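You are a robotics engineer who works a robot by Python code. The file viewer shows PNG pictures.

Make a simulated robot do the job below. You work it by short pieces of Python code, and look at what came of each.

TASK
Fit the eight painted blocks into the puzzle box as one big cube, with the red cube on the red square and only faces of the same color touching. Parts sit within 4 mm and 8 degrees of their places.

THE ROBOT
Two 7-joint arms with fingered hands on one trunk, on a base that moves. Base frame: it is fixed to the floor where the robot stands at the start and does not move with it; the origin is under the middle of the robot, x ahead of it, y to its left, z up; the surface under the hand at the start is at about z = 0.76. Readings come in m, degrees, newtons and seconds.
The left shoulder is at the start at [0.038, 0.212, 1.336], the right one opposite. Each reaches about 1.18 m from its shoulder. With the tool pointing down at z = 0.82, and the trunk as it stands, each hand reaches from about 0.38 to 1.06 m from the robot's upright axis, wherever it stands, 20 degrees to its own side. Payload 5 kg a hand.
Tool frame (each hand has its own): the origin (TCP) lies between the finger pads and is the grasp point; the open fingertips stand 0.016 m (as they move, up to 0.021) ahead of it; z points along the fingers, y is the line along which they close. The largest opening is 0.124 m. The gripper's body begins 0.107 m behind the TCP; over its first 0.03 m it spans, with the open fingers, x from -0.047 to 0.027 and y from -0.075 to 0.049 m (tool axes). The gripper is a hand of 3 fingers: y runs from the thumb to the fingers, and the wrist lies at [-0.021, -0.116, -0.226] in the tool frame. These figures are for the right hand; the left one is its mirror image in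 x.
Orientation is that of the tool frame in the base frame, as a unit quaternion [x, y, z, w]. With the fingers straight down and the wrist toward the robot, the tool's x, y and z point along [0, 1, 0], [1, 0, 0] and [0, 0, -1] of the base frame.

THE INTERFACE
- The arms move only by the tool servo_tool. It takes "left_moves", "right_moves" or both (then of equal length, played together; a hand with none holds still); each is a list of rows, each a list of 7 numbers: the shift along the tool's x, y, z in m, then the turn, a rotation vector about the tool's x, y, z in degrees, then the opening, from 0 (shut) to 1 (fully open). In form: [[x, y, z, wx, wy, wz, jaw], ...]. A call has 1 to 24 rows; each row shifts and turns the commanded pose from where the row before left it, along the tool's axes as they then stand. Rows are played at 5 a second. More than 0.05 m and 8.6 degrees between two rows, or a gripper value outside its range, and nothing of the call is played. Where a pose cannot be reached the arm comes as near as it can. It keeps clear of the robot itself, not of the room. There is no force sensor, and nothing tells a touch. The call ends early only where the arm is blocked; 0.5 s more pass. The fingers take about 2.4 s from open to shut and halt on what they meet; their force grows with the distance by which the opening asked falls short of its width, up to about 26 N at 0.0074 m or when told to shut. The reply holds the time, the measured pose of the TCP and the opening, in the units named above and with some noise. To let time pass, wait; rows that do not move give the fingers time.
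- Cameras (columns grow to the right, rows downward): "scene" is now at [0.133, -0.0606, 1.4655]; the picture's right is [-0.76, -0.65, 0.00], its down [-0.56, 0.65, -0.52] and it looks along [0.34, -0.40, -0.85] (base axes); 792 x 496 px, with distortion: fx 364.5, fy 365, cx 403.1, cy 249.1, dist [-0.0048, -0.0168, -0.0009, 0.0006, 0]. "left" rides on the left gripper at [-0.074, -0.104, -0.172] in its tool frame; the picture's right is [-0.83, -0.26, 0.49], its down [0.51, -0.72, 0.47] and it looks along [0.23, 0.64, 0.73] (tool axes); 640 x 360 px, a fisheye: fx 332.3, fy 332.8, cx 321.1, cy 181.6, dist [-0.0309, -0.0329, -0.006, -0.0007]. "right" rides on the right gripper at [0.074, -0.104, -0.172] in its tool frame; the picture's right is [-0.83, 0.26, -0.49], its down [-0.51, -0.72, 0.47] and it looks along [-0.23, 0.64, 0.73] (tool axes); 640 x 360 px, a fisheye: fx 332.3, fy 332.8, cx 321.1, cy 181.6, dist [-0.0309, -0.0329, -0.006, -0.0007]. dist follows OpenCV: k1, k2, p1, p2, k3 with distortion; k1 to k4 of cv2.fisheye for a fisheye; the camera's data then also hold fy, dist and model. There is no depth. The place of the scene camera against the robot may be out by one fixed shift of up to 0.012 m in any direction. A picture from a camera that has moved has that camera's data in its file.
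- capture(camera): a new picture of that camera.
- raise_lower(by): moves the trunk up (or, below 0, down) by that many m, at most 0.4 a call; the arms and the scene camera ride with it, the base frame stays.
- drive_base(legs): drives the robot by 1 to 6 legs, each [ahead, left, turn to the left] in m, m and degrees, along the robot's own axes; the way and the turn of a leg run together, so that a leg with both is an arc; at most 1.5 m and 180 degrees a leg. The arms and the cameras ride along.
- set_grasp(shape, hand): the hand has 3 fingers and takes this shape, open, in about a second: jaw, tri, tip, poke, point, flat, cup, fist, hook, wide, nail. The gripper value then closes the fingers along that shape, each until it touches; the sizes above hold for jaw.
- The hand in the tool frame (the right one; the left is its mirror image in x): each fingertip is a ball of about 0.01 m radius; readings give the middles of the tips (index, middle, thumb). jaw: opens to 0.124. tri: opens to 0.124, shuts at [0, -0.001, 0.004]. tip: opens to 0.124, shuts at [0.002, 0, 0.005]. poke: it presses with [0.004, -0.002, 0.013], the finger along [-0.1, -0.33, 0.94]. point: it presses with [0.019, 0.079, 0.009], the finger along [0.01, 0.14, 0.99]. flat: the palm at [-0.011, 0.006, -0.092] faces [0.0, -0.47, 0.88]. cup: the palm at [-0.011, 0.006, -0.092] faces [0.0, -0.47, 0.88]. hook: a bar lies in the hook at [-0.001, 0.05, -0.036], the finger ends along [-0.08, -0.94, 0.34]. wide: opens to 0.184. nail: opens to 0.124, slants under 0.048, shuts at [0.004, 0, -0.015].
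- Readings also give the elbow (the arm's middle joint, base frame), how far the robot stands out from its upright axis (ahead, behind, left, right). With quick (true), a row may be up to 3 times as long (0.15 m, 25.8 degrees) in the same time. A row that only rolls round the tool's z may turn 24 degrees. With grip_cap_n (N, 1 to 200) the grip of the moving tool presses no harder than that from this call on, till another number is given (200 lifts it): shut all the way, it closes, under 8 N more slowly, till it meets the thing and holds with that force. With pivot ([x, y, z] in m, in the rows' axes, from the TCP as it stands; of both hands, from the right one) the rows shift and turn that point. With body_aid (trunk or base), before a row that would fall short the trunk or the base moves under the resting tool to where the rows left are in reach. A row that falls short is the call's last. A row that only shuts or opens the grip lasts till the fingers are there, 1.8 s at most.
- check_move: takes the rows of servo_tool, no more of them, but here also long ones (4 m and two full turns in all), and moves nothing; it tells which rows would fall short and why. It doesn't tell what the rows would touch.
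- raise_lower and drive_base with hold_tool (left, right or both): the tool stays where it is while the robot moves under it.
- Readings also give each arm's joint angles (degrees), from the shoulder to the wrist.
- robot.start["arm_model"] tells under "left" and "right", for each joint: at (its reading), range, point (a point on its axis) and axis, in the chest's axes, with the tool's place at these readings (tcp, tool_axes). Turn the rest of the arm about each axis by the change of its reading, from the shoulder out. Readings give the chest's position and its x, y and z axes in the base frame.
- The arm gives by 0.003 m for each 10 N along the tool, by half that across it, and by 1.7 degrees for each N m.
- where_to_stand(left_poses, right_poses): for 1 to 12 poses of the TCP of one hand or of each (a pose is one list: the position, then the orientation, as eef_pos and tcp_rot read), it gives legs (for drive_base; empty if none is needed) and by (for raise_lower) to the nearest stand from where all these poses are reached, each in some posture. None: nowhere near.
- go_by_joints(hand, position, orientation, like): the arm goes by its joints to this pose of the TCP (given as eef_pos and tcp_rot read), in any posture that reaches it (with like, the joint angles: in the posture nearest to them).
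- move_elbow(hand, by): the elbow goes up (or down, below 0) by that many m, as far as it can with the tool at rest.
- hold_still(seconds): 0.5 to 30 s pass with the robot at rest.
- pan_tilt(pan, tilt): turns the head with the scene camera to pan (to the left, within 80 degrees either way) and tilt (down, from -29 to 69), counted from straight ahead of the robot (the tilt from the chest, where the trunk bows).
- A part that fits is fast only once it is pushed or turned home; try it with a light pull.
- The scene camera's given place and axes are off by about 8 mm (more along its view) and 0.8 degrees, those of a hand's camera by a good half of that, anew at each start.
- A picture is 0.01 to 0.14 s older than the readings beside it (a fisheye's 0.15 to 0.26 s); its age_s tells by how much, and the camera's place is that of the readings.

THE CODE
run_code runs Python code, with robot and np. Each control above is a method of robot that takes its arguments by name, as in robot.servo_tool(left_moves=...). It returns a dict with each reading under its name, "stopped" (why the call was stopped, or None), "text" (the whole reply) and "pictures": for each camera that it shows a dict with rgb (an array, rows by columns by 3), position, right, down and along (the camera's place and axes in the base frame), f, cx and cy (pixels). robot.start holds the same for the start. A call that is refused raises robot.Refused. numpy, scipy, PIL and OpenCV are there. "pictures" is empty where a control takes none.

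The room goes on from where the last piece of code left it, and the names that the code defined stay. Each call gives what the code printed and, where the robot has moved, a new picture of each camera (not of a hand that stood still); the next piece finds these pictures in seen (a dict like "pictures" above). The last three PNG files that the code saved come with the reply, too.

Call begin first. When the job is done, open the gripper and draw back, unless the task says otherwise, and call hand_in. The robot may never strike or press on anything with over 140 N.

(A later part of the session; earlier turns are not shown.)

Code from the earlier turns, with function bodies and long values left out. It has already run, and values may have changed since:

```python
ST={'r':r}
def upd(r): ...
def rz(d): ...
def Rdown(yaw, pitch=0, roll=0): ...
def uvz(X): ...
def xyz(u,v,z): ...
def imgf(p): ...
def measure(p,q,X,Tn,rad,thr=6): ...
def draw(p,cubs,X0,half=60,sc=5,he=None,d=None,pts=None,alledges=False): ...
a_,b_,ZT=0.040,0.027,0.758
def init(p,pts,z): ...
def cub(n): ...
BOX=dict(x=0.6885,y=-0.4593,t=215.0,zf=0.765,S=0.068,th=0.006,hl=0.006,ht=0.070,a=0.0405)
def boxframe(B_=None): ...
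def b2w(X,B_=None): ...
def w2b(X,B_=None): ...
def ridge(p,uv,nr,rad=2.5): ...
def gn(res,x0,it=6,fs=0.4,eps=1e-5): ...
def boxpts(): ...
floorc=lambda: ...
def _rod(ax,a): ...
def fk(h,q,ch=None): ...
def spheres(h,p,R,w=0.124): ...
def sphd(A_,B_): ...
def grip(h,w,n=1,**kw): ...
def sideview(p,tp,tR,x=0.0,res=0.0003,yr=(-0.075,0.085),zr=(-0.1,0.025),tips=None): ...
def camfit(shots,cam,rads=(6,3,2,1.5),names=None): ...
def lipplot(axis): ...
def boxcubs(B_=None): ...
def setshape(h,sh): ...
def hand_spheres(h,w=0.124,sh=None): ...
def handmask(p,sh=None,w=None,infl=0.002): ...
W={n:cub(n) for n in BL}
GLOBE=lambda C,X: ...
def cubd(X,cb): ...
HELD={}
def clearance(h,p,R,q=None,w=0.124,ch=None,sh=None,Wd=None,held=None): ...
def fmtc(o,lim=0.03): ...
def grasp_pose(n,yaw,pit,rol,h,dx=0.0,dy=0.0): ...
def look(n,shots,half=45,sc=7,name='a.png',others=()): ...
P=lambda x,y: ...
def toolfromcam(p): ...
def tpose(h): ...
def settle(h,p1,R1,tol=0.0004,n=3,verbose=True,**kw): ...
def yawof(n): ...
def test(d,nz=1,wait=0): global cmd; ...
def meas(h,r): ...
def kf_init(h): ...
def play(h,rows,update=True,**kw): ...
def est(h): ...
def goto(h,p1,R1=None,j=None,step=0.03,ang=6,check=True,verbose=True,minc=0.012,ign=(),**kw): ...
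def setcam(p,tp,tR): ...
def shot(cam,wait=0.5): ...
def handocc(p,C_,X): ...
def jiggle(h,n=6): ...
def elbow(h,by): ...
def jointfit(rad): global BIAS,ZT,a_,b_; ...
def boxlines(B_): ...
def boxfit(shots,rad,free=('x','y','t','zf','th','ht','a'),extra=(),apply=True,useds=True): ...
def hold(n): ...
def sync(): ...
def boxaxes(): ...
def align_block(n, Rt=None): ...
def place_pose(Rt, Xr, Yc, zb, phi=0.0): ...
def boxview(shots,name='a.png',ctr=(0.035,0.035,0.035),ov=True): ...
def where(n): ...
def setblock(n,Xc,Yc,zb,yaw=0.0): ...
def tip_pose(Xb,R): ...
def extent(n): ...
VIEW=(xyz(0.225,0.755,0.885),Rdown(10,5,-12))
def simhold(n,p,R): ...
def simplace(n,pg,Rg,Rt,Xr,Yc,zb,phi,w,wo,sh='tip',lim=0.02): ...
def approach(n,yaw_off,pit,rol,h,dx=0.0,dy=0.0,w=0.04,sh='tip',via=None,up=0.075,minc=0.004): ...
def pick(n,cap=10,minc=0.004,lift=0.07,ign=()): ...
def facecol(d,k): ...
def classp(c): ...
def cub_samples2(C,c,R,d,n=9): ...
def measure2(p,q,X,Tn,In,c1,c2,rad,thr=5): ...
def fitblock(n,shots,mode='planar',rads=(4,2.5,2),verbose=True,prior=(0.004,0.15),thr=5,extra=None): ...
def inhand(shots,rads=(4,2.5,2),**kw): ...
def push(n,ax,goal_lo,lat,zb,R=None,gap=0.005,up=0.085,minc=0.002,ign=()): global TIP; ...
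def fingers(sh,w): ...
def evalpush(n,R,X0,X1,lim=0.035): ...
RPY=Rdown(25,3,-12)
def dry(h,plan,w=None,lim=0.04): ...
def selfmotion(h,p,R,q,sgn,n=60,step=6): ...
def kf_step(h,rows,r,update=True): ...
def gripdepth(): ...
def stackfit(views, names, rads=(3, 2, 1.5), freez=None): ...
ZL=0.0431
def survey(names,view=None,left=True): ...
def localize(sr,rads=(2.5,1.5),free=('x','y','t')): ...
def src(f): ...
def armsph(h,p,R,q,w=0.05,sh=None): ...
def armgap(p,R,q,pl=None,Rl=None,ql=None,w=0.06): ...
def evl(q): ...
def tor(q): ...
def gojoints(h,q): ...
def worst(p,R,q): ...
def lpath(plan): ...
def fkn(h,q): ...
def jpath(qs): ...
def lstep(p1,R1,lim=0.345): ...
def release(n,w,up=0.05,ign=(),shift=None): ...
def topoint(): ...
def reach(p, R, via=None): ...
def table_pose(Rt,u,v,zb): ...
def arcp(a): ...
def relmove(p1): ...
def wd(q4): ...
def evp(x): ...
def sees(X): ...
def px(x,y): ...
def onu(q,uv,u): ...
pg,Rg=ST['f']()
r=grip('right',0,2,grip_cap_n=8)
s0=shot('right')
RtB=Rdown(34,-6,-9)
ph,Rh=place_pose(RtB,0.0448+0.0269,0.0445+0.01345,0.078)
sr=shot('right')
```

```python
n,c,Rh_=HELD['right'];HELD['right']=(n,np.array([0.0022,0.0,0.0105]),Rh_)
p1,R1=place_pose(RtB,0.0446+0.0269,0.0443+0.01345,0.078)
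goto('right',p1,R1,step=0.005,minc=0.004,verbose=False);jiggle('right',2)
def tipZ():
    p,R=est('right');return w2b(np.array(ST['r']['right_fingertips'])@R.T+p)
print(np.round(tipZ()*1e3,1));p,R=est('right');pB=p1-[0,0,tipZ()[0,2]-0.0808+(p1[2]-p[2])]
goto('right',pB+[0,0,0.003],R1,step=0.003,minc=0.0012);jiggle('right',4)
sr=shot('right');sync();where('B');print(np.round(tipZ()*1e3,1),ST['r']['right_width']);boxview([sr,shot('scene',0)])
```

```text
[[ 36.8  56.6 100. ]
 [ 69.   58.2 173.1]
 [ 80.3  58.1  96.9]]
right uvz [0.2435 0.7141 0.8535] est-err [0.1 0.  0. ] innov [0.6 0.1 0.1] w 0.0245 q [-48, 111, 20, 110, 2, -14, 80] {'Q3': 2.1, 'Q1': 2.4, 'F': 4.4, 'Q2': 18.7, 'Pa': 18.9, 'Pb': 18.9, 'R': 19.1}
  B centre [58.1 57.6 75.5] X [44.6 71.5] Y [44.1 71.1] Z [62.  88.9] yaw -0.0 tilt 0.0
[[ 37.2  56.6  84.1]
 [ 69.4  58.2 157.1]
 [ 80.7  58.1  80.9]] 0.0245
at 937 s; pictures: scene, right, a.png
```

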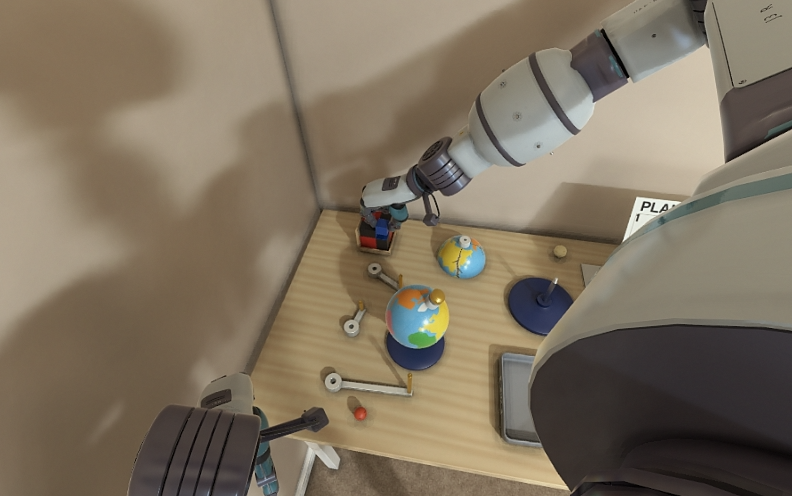

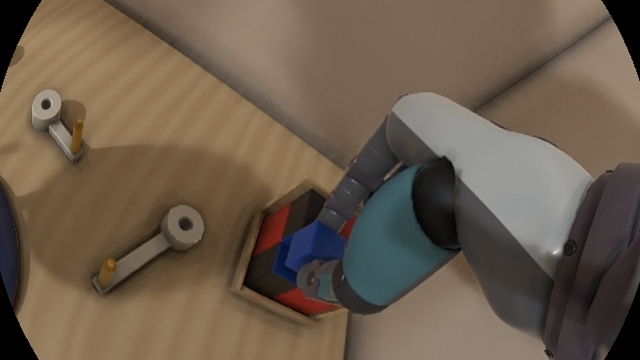

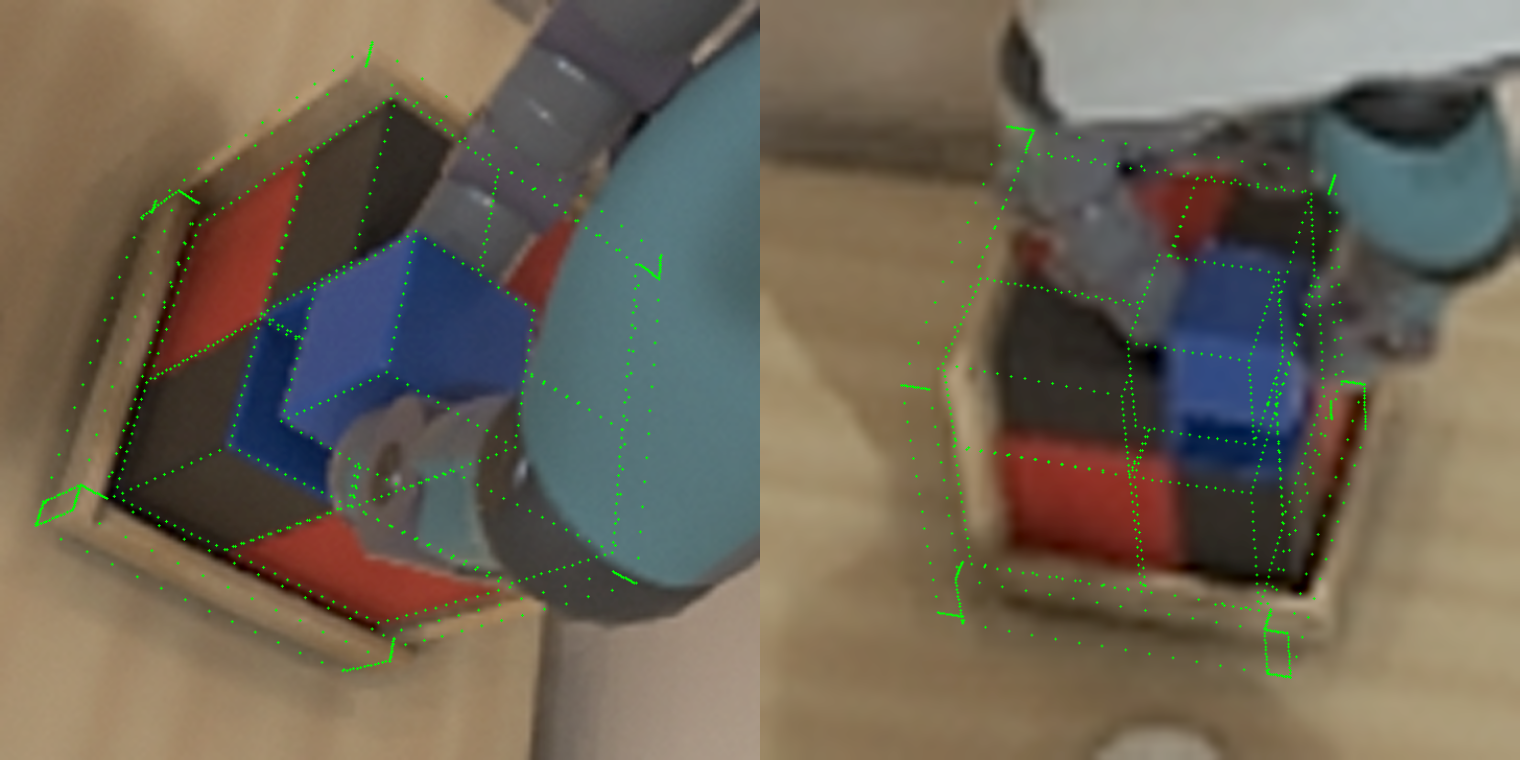

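```python
p,R=est('right');goto('right',p-[0,0,tipZ()[0,2]-0.0801],R,step=0.0015,minc=-0.001);print(np.round(tipZ()*1e3,1),ST['r']['right_width']);sync();where('B')
upd(robot.hold_still(seconds=0.6))
grip('right',0.033,3);HELD.pop('right');print(ST['r']['right_width'])
c=w2b(W['B'][0]);setblock('B',c[0],c[1],ZL)
s0=shot('right');p,R=est('right')
goto('right',p+[0,0,0.012],R,step=0.004,minc=-0.002,verbose=False);goto('right',p+[0,0,0.04],R,step=0.012,minc=0.002,verbose=False)
sh=survey(['B','Q3','Q1'],left=False);boxview([s0,sh[0]])
```

```text
right uvz [0.2436 0.7141 0.8501] est-err [0.2 0.2 0.3] innov [1.4 2.  2.7] w 0.0245 q [-49, 110, 21, 109, 1, -14, 80] {'Q3': 0.6, 'Q1': 2.4, 'F': 4.2, 'Q2': 15.3, 'Pa': 15.5, 'Pb': 15.6, 'R': 15.7}
[[ 36.9  56.7  80.4]
 [ 69.1  58.3 153.5]
 [ 80.4  58.2  77.3]] 0.0245
  B centre [57.8 57.7 71.8] X [44.3 71.3] Y [44.2 71.2] Z [58.4 85.3] yaw -0.0 tilt 0.1
0.0356
 box d(mm,deg) {'x': -0.91, 'y': -0.05, 't': 0.02} med 0.18 [0.33 0.28 3.51] [0 0 1 1]
 box d(mm,deg) {'x': -0.01, 'y': 0.02, 't': 0.03} med 0.16 [3.34 2.21 3.55] [0 0 0 1]
  B centre [55.2 60.9 56.6] X [41.5 69. ] Y [47.2 74.7] Z [43.1 70. ] yaw -1.4 tilt 0.0
  Q3 centre [19.3 56.2 56.6] X [-2.  40.6] Y [41.6 70.7] Z [43.1 70. ] yaw -3.1 tilt 0.0
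  Q1 centre [54.2 21.7 56.5] X [40.5 67.9] Y [ 1.  42.5] Z [43.1 70. ] yaw -0.6 tilt 0.0
at 948 s; pictures: scene, right, a.png
```

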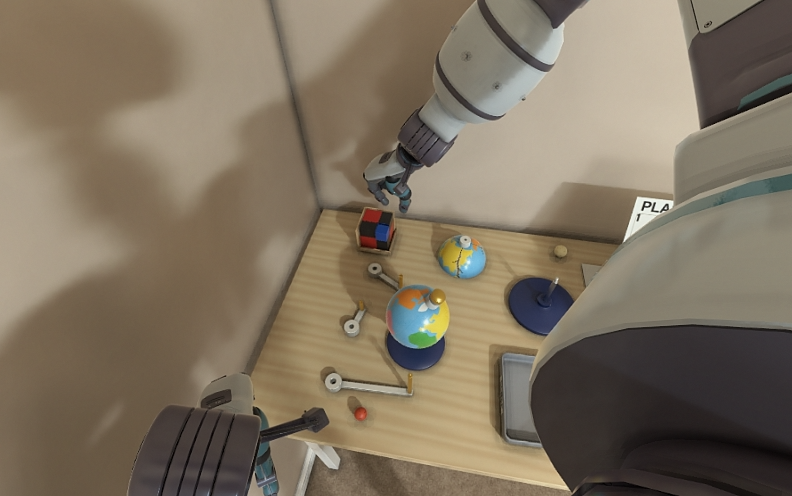

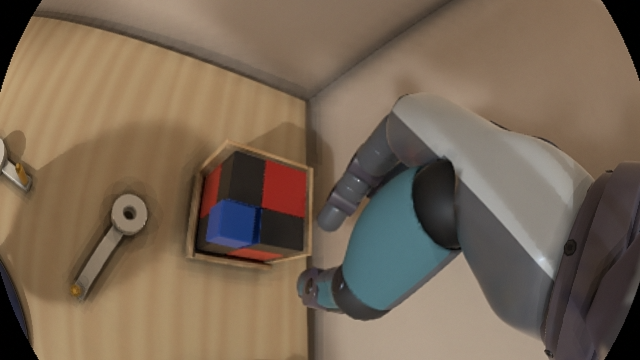

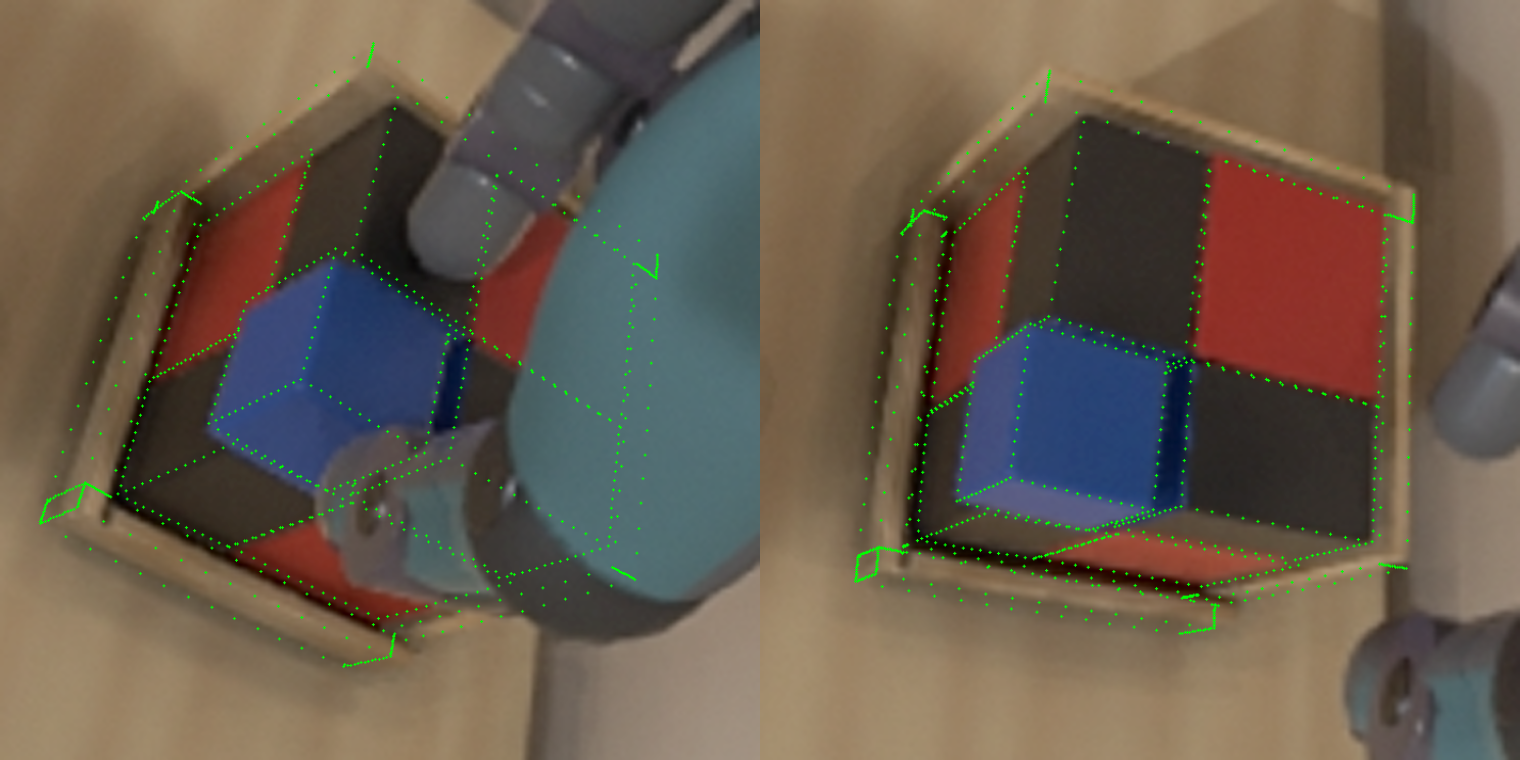

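```python
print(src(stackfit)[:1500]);print(dict(BOX))
VS=[VIEW,(xyz(.25,.76,.895),Rdown(40,5,-32)),(xyz(.21,.715,.895),Rdown(-50,12,5))]
def views3():
    out=[]
    for i_,(p_,R_) in enumerate(VS):
        if i_==2: goto('right',xyz(.22,.73,.905),Rdown(0,6,-8),step=0.02,ang=4,verbose=False)
        goto('right',p_,R_,step=0.02,ang=4,verbose=False);jiggle('right',6);out.append(shot('right'))
    goto('right',*VIEW,step=0.02,ang=4,verbose=False)
    return out
vs=views3();boxview(vs)
```

```text
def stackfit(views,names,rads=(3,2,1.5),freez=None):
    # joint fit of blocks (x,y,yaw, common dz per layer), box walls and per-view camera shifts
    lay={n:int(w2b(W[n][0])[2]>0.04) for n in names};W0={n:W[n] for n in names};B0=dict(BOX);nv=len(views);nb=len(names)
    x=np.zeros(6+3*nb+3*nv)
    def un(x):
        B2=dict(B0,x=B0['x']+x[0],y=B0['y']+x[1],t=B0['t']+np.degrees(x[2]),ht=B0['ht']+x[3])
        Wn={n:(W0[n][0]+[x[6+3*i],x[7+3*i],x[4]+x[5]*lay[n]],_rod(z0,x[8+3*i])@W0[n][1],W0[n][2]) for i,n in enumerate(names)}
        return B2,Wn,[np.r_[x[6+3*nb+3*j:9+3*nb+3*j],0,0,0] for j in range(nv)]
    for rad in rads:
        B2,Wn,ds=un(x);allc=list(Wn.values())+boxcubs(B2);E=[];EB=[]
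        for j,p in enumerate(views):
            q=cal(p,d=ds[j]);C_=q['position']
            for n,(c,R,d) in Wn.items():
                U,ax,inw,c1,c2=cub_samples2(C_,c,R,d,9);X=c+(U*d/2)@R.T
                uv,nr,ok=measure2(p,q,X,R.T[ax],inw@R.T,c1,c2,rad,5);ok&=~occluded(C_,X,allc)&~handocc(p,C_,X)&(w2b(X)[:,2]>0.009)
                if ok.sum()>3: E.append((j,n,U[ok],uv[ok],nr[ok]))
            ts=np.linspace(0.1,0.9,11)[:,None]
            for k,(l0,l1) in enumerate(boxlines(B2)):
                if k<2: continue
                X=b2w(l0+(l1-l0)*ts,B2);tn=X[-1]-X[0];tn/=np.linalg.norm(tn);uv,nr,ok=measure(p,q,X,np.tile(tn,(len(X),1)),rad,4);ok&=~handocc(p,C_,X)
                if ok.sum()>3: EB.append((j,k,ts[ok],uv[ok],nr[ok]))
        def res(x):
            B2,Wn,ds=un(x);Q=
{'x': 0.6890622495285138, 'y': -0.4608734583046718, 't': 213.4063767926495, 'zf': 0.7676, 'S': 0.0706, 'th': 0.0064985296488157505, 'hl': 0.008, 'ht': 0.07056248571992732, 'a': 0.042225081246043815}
at 971 s; pictures: scene, a.png
```

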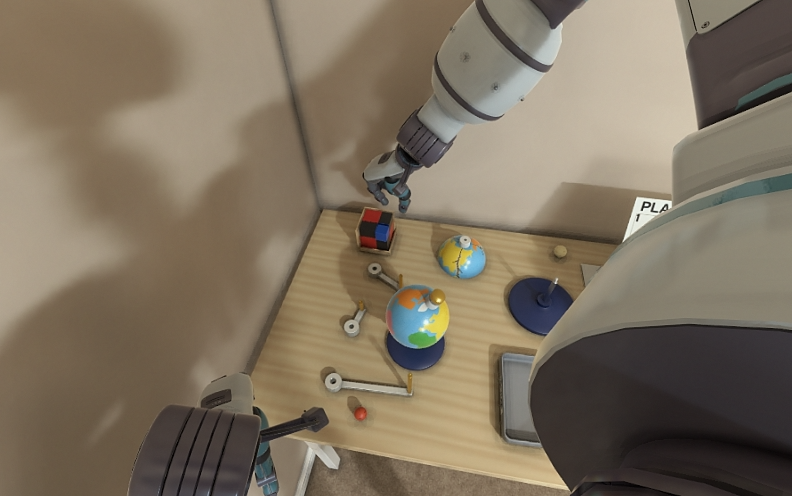

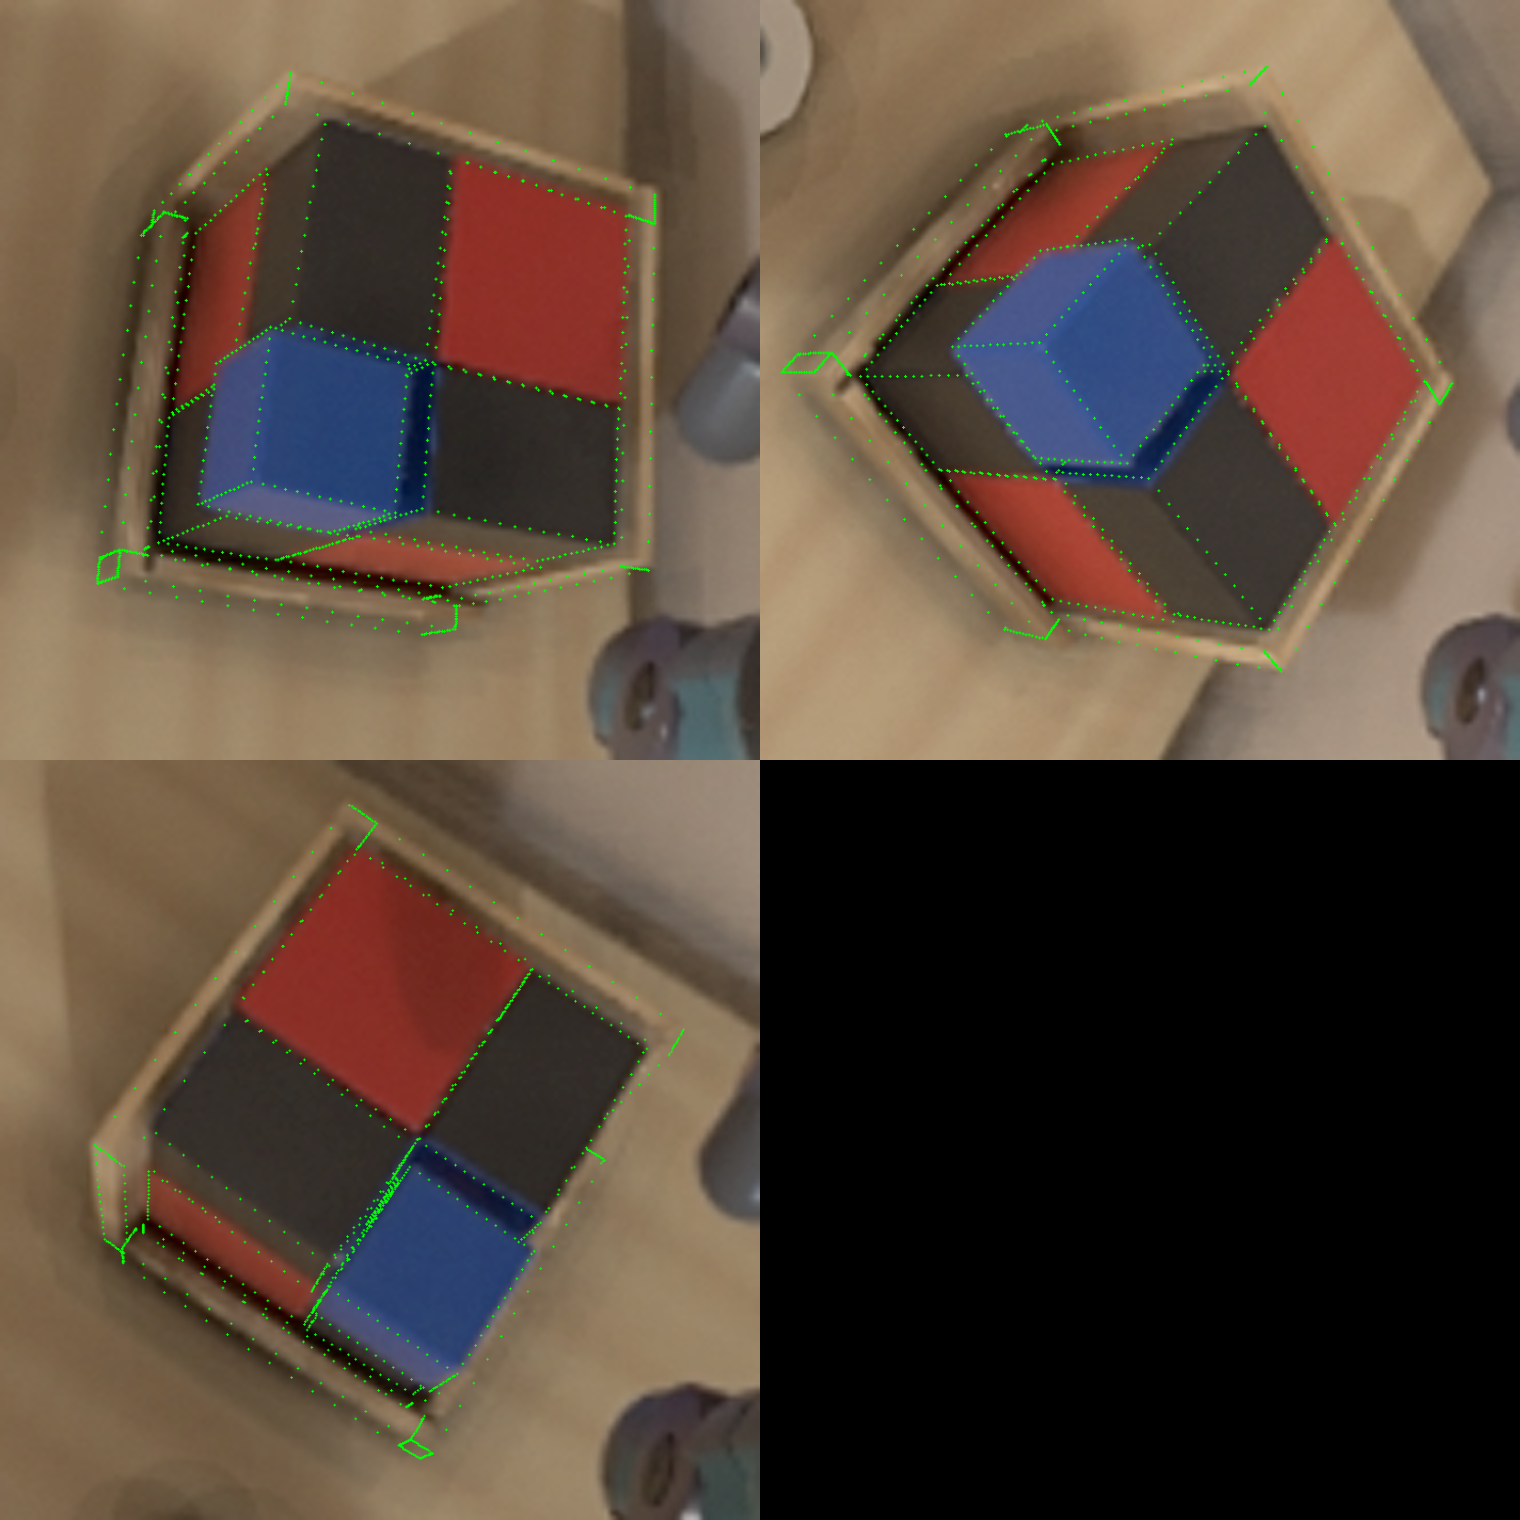

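```python
NV=['Pa','Pb','Q2','F','Q1','Q3','B']
oldB=dict(BOX)
def refit(vs,rads=(4,3,2,1.5)):
    old=dict(BOX);x=stackfit(vs,NV,rads)
    W['R']=(b2w(w2b(W['R'][0],old)),rz(BOX['t']-old['t'])@W['R'][1],W['R'][2]);return x
x=refit(vs);boxview(vs);print(dict(BOX))
```

```text
med 0.24 box d [-2.15 -1.53] 0.16 dht 0.07 dz [-0.41  0.74] sd [0.41 0.48 0.36] views [[0.3, -0.3, -1.1], [0.2, 0.1, 0.4], [-0.5, 0.1, 0.2]]
  Pa centre [51.9 20.7 22.1] X [38.3 65.5] Y [-0.  41.3] Z [ 1.5 42.7] yaw -0.5 tilt 0.0
  Pb centre [18.1 55.5 22.1] X [-2.6 38.8] Y [41.8 69.1] Z [ 1.5 42.7] yaw -0.5 tilt 0.0
  Q2 centre [52.8 56.2 22.1] X [39.1 66.5] Y [42.4 69.9] Z [ 1.5 42.7] yaw 1.1 tilt 0.0
  F centre [17.5 21.  56.9] X [-3.3 38.3] Y [ 0.2 41.8] Z [43.4 70.4] yaw -0.6 tilt 0.0
  Q1 centre [52.1 21.1 56.9] X [38.6 65.6] Y [ 0.4 41.7] Z [43.4 70.3] yaw 0.2 tilt 0.0
  Q3 centre [17.3 55.8 56.9] X [-3.5 38.1] Y [41.9 69.6] Z [43.4 70.4] yaw -1.1 tilt 0.0
  B centre [53.  61.  56.9] X [39.1 66.9] Y [47.1 74.9] Z [43.4 70.4] yaw -1.9 tilt 0.0
{'x': np.float64(0.6869140040098766), 'y': np.float64(-0.4624044093248446), 't': np.float64(213.56686469073904), 'zf': 0.7676, 'S': 0.0706, 'th': 0.0064985296488157505, 'hl': 0.008, 'ht': 0.07056248571992732, 'a': 0.042225081246043815}
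at 971 s; pictures: a.png
```

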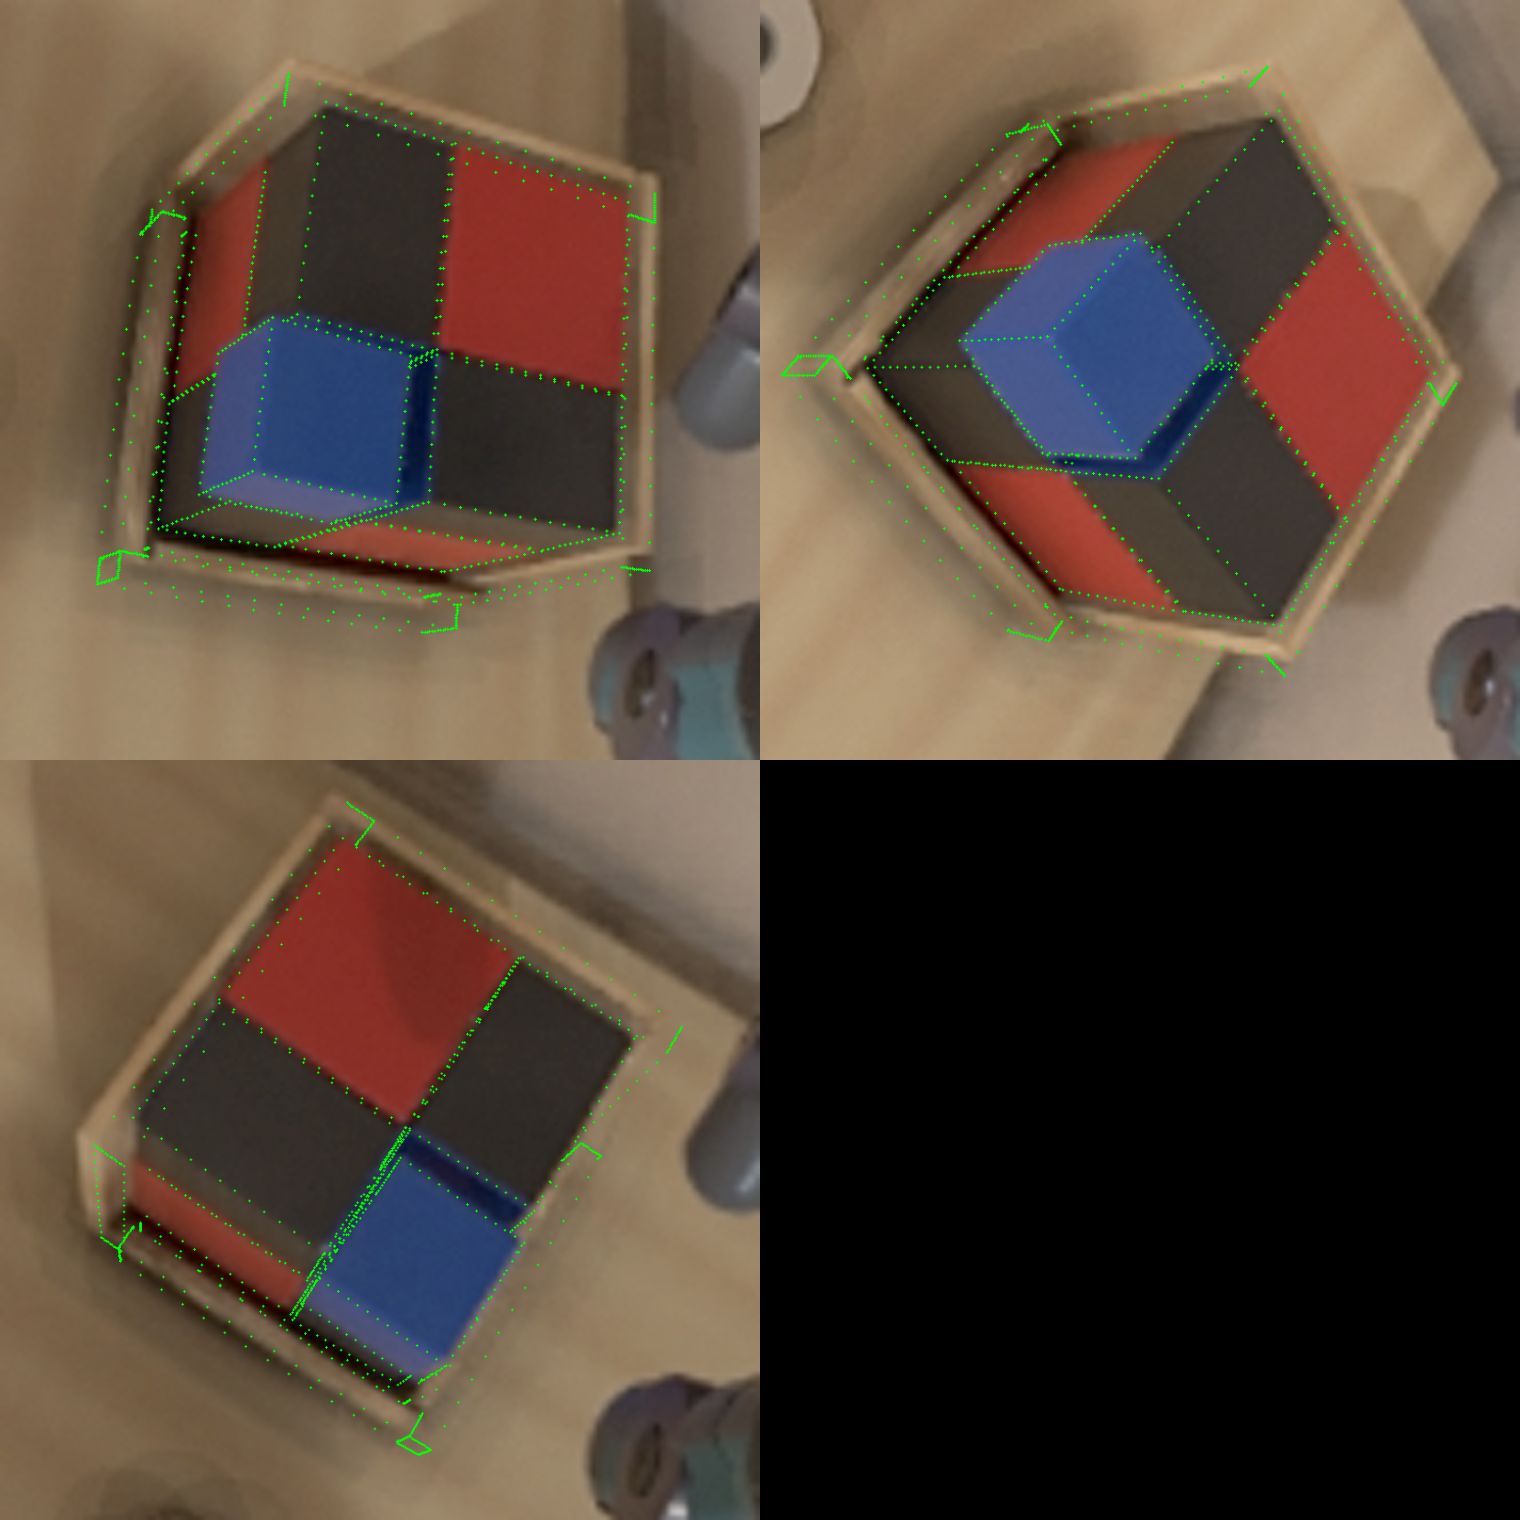

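```python
ex,ey=boxaxes();sft=-0.0033*ex;BOX['x']+=sft[0];BOX['y']+=sft[1];W['R']=(b2w([0.0208,0.0211,0.0225]),W['R'][1],W['R'][2])
x=refit(vs,(1.5,1.5));boxview(vs);print(dict(BOX))
```

```text
med 0.23 box d [-0.21 -0.04] -0.11 dht 0.45 dz [-0.33  0.27] sd [0.4  0.45 0.33] views [[0.2, -0.2, -0.5], [0.2, 0.2, 0.5], [-0.4, 0.0, 0.0]]
  Pa centre [54.9 20.2 21.8] X [41.3 68.5] Y [-0.5 40.9] Z [ 1.2 42.4] yaw -0.4 tilt 0.0
  Pb centre [20.6 55.1 21.8] X [ 0.  41.2] Y [41.6 68.6] Z [ 1.2 42.4] yaw -0.1 tilt 0.0
  Q2 centre [55.8 55.8 21.8] X [42.1 69.5] Y [42.1 69.5] Z [ 1.2 42.4] yaw 1.1 tilt 0.0
  F centre [20.4 20.7 56.8] X [-0.4 41.2] Y [-0.1 41.5] Z [43.4 70.3] yaw -0.6 tilt 0.0
  Q1 centre [55.2 21.1 56.8] X [41.5 68.8] Y [ 0.4 41.9] Z [43.4 70.3] yaw 0.5 tilt 0.0
  Q3 centre [20.9 55.5 56.8] X [ 0.1 41.8] Y [41.6 69.4] Z [43.4 70.3] yaw -1.3 tilt 0.0
  B centre [56.1 60.7 56.8] X [42.3 70. ] Y [46.9 74.6] Z [43.4 70.3] yaw -1.6 tilt 0.0
{'x': np.float64(0.6894521716835157), 'y': np.float64(-0.4606163910405268), 't': np.float64(213.45890911625412), 'zf': 0.7676, 'S': 0.0706, 'th': 0.0064985296488157505, 'hl': 0.008, 'ht': 0.07056248571992732, 'a': 0.042225081246043815}
at 971 s; pictures: a.png
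```

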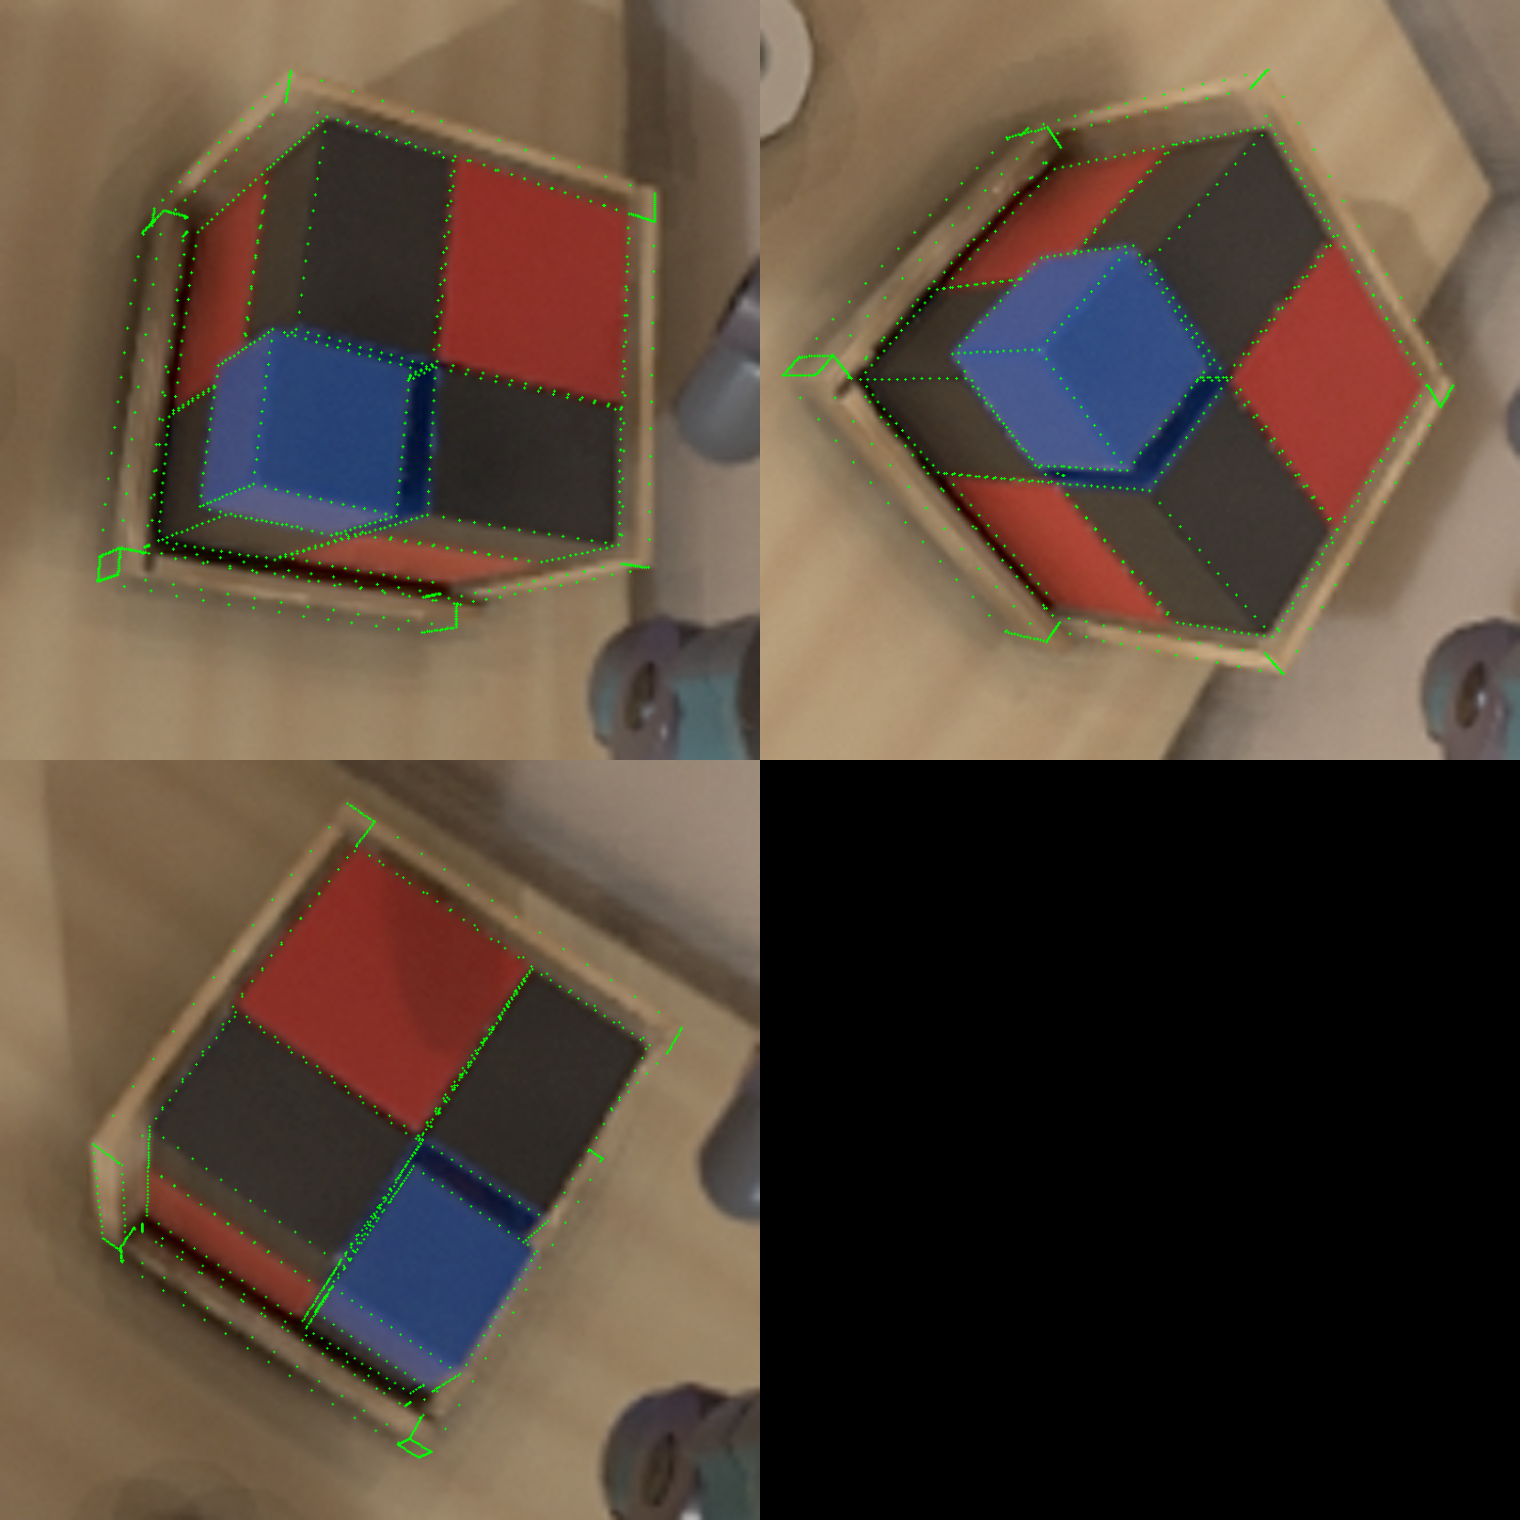

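```python
topoint();TIP=np.array(ST['r']['right_fingertips'][0]);qr=np.array(ST['r']['right_joint angles'])
print('Y',evalpush('B',RPY,[0.0578,0.09,0.056],[0.0578,0.078,0.056]))
s_=push('B','Y',0.0413,0.0578,0.056,R=RPY,gap=0.005,up=0.10)
goto('right',*VIEW,step=0.02,ang=4,verbose=False);jiggle('right',6);sr=shot('right')
setblock('B',0.056,0.0555,ZL);fitblock('B',[sr]);where('B');boxview([s_,sr])
```

```text
[[0.0186, 0.0772, 0.0007], [-0.0142, -0.0088, -0.0694], [0.0236, 0.038, -0.0327]] 0.119
Y ([-38.0, 114.0, 4.0, 115.0, 6.0, -20.0, 81.0], np.float64(0.0), [{'Q2': 16.7, 'Q3': 17.4, 'Pb': 21.8}, {'Q2': 8.2, 'Q3': 9.3, 'Pb': 14.8, 'Q1': 27.8, 'Pa': 31.4, 'F': 31.4, 'R': 33.3}], 'lead Y', array([8.1, 7. , 5.2]), 'X', array([7.2, 5.1, 1.2]))
right uvz [0.1664 0.698  0.8322] est-err [0.3 0.1 0. ] innov [1.6 0.6 0. ] w 0.119 q [-38, 114, 4, 115, 7, -20, 80] {'B': -5.1, 'Q2': 8.0, 'Q3': 8.8, 'Pb': 14.4}
  tip [0.0186 0.0772 0.0007] [0.0186 0.0772 0.0007] [0.0186, 0.0772, 0.0007]
 fit B n [98] med 0.33 shift mm [ 0.8 -0.7  0. ] rot [ 0.   0.  -0.2] sd [0.08 0.06 0.26]
  B centre [55.7 54.5 56.6] X [42.2 69.2] Y [41. 68.] Z [43.1 70. ] yaw -0.2 tilt 0.0
at 988 s; pictures: scene, right, a.png
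```

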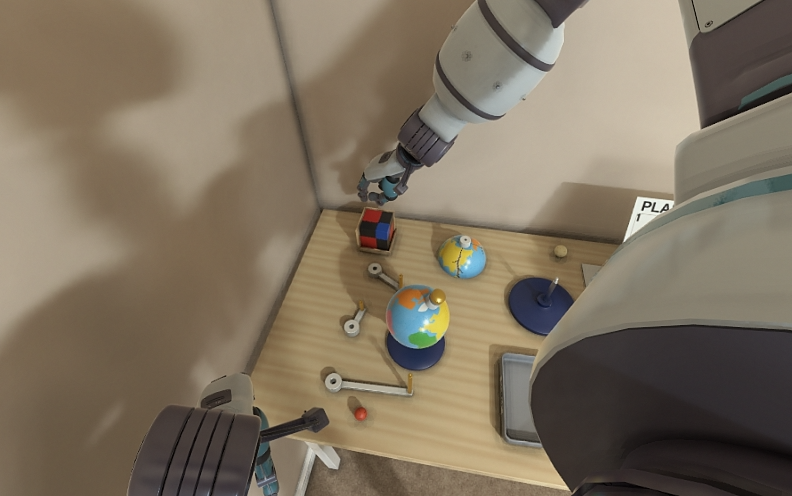

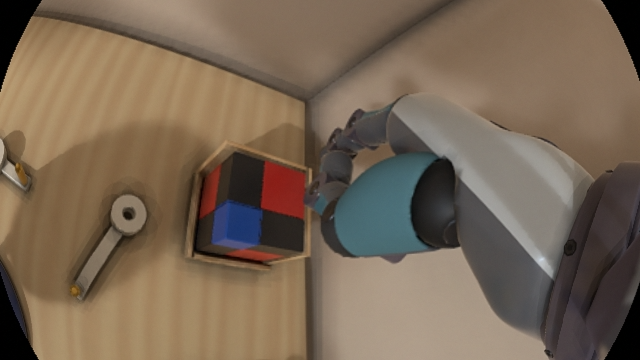

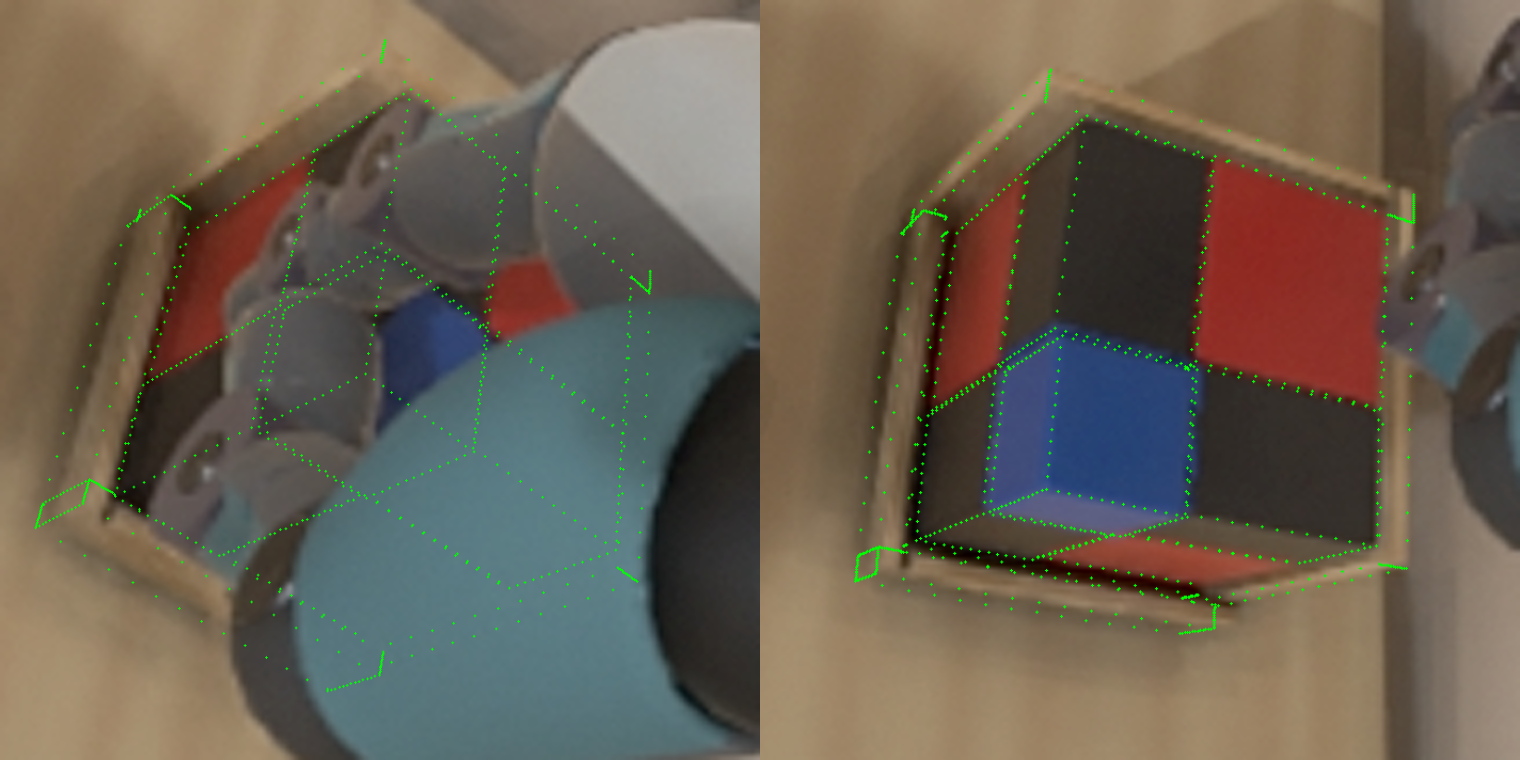

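```python
goto('right',xyz(.225,.74,.91),VIEW[1],step=0.02,ang=4,verbose=False)
setshape('right','tip');grip('right',0.05,2)
vs=views3();x=refit(vs,(2,1.5,1.5));boxview(vs,ov=False,name='b.png');boxview(vs)
a_,b_=0.0412,0.0269;lo,hi=a_/2,a_+b_/2
NOM={'Pa':(hi,lo),'Pb':(lo,hi),'Q2':(hi,hi),'F':(lo,lo),'Q1':(hi,lo),'Q3':(lo,hi),'B':(hi,hi)}
for n,v in NOM.items(): print(n,np.round((w2b(W[n][0])[:2]-v)*1e3,1))
```

```text
med 0.22 box d [-0.74  0.52] -0.11 dht 1.26 dz [ 1.17 -0.31] sd [0.39 0.41 0.26] views [[-0.3, -0.3, -0.3], [1.0, 0.3, 0.1], [-0.3, -0.0, 0.1]]
  Pa centre [54.6 20.1 22.9] X [41.  68.1] Y [-0.5 40.7] Z [ 2.4 43.5] yaw -0.3 tilt 0.0
  Pb centre [20.7 54.9 22.9] X [ 0.  41.4] Y [41.3 68.5] Z [ 2.4 43.5] yaw -0.4 tilt 0.0
  Q2 centre [55.2 54.8 22.9] X [41.5 69. ] Y [41.1 68.6] Z [ 2.4 43.5] yaw 1.3 tilt 0.0
  F centre [20.3 20.7 57.7] X [-0.4 41.1] Y [ 0.  41.5] Z [44.2 71.1] yaw -0.4 tilt 0.0
  Q1 centre [55.  20.1 57.7] X [41.1 68.9] Y [-0.8 41. ] Z [44.2 71.1] yaw 1.2 tilt 0.0
  Q3 centre [21.  55.3 57.7] X [-0.1 42.1] Y [41.1 69.5] Z [44.2 71.1] yaw -2.1 tilt 0.0
  B centre [55.8 54.3 57.4] X [42.3 69.4] Y [40.7 67.9] Z [44.  70.9] yaw 0.5 tilt 0.0
Pa [-0.1 -0.5]
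Pb [0.1 0.2]
Q2 [0.6 0.2]
F [-0.3  0.1]
Q1 [ 0.4 -0.5]
Q3 [0.4 0.6]
B [ 1.2 -0.3]
at 1016 s; pictures: scene, right, b.png, a.png
```

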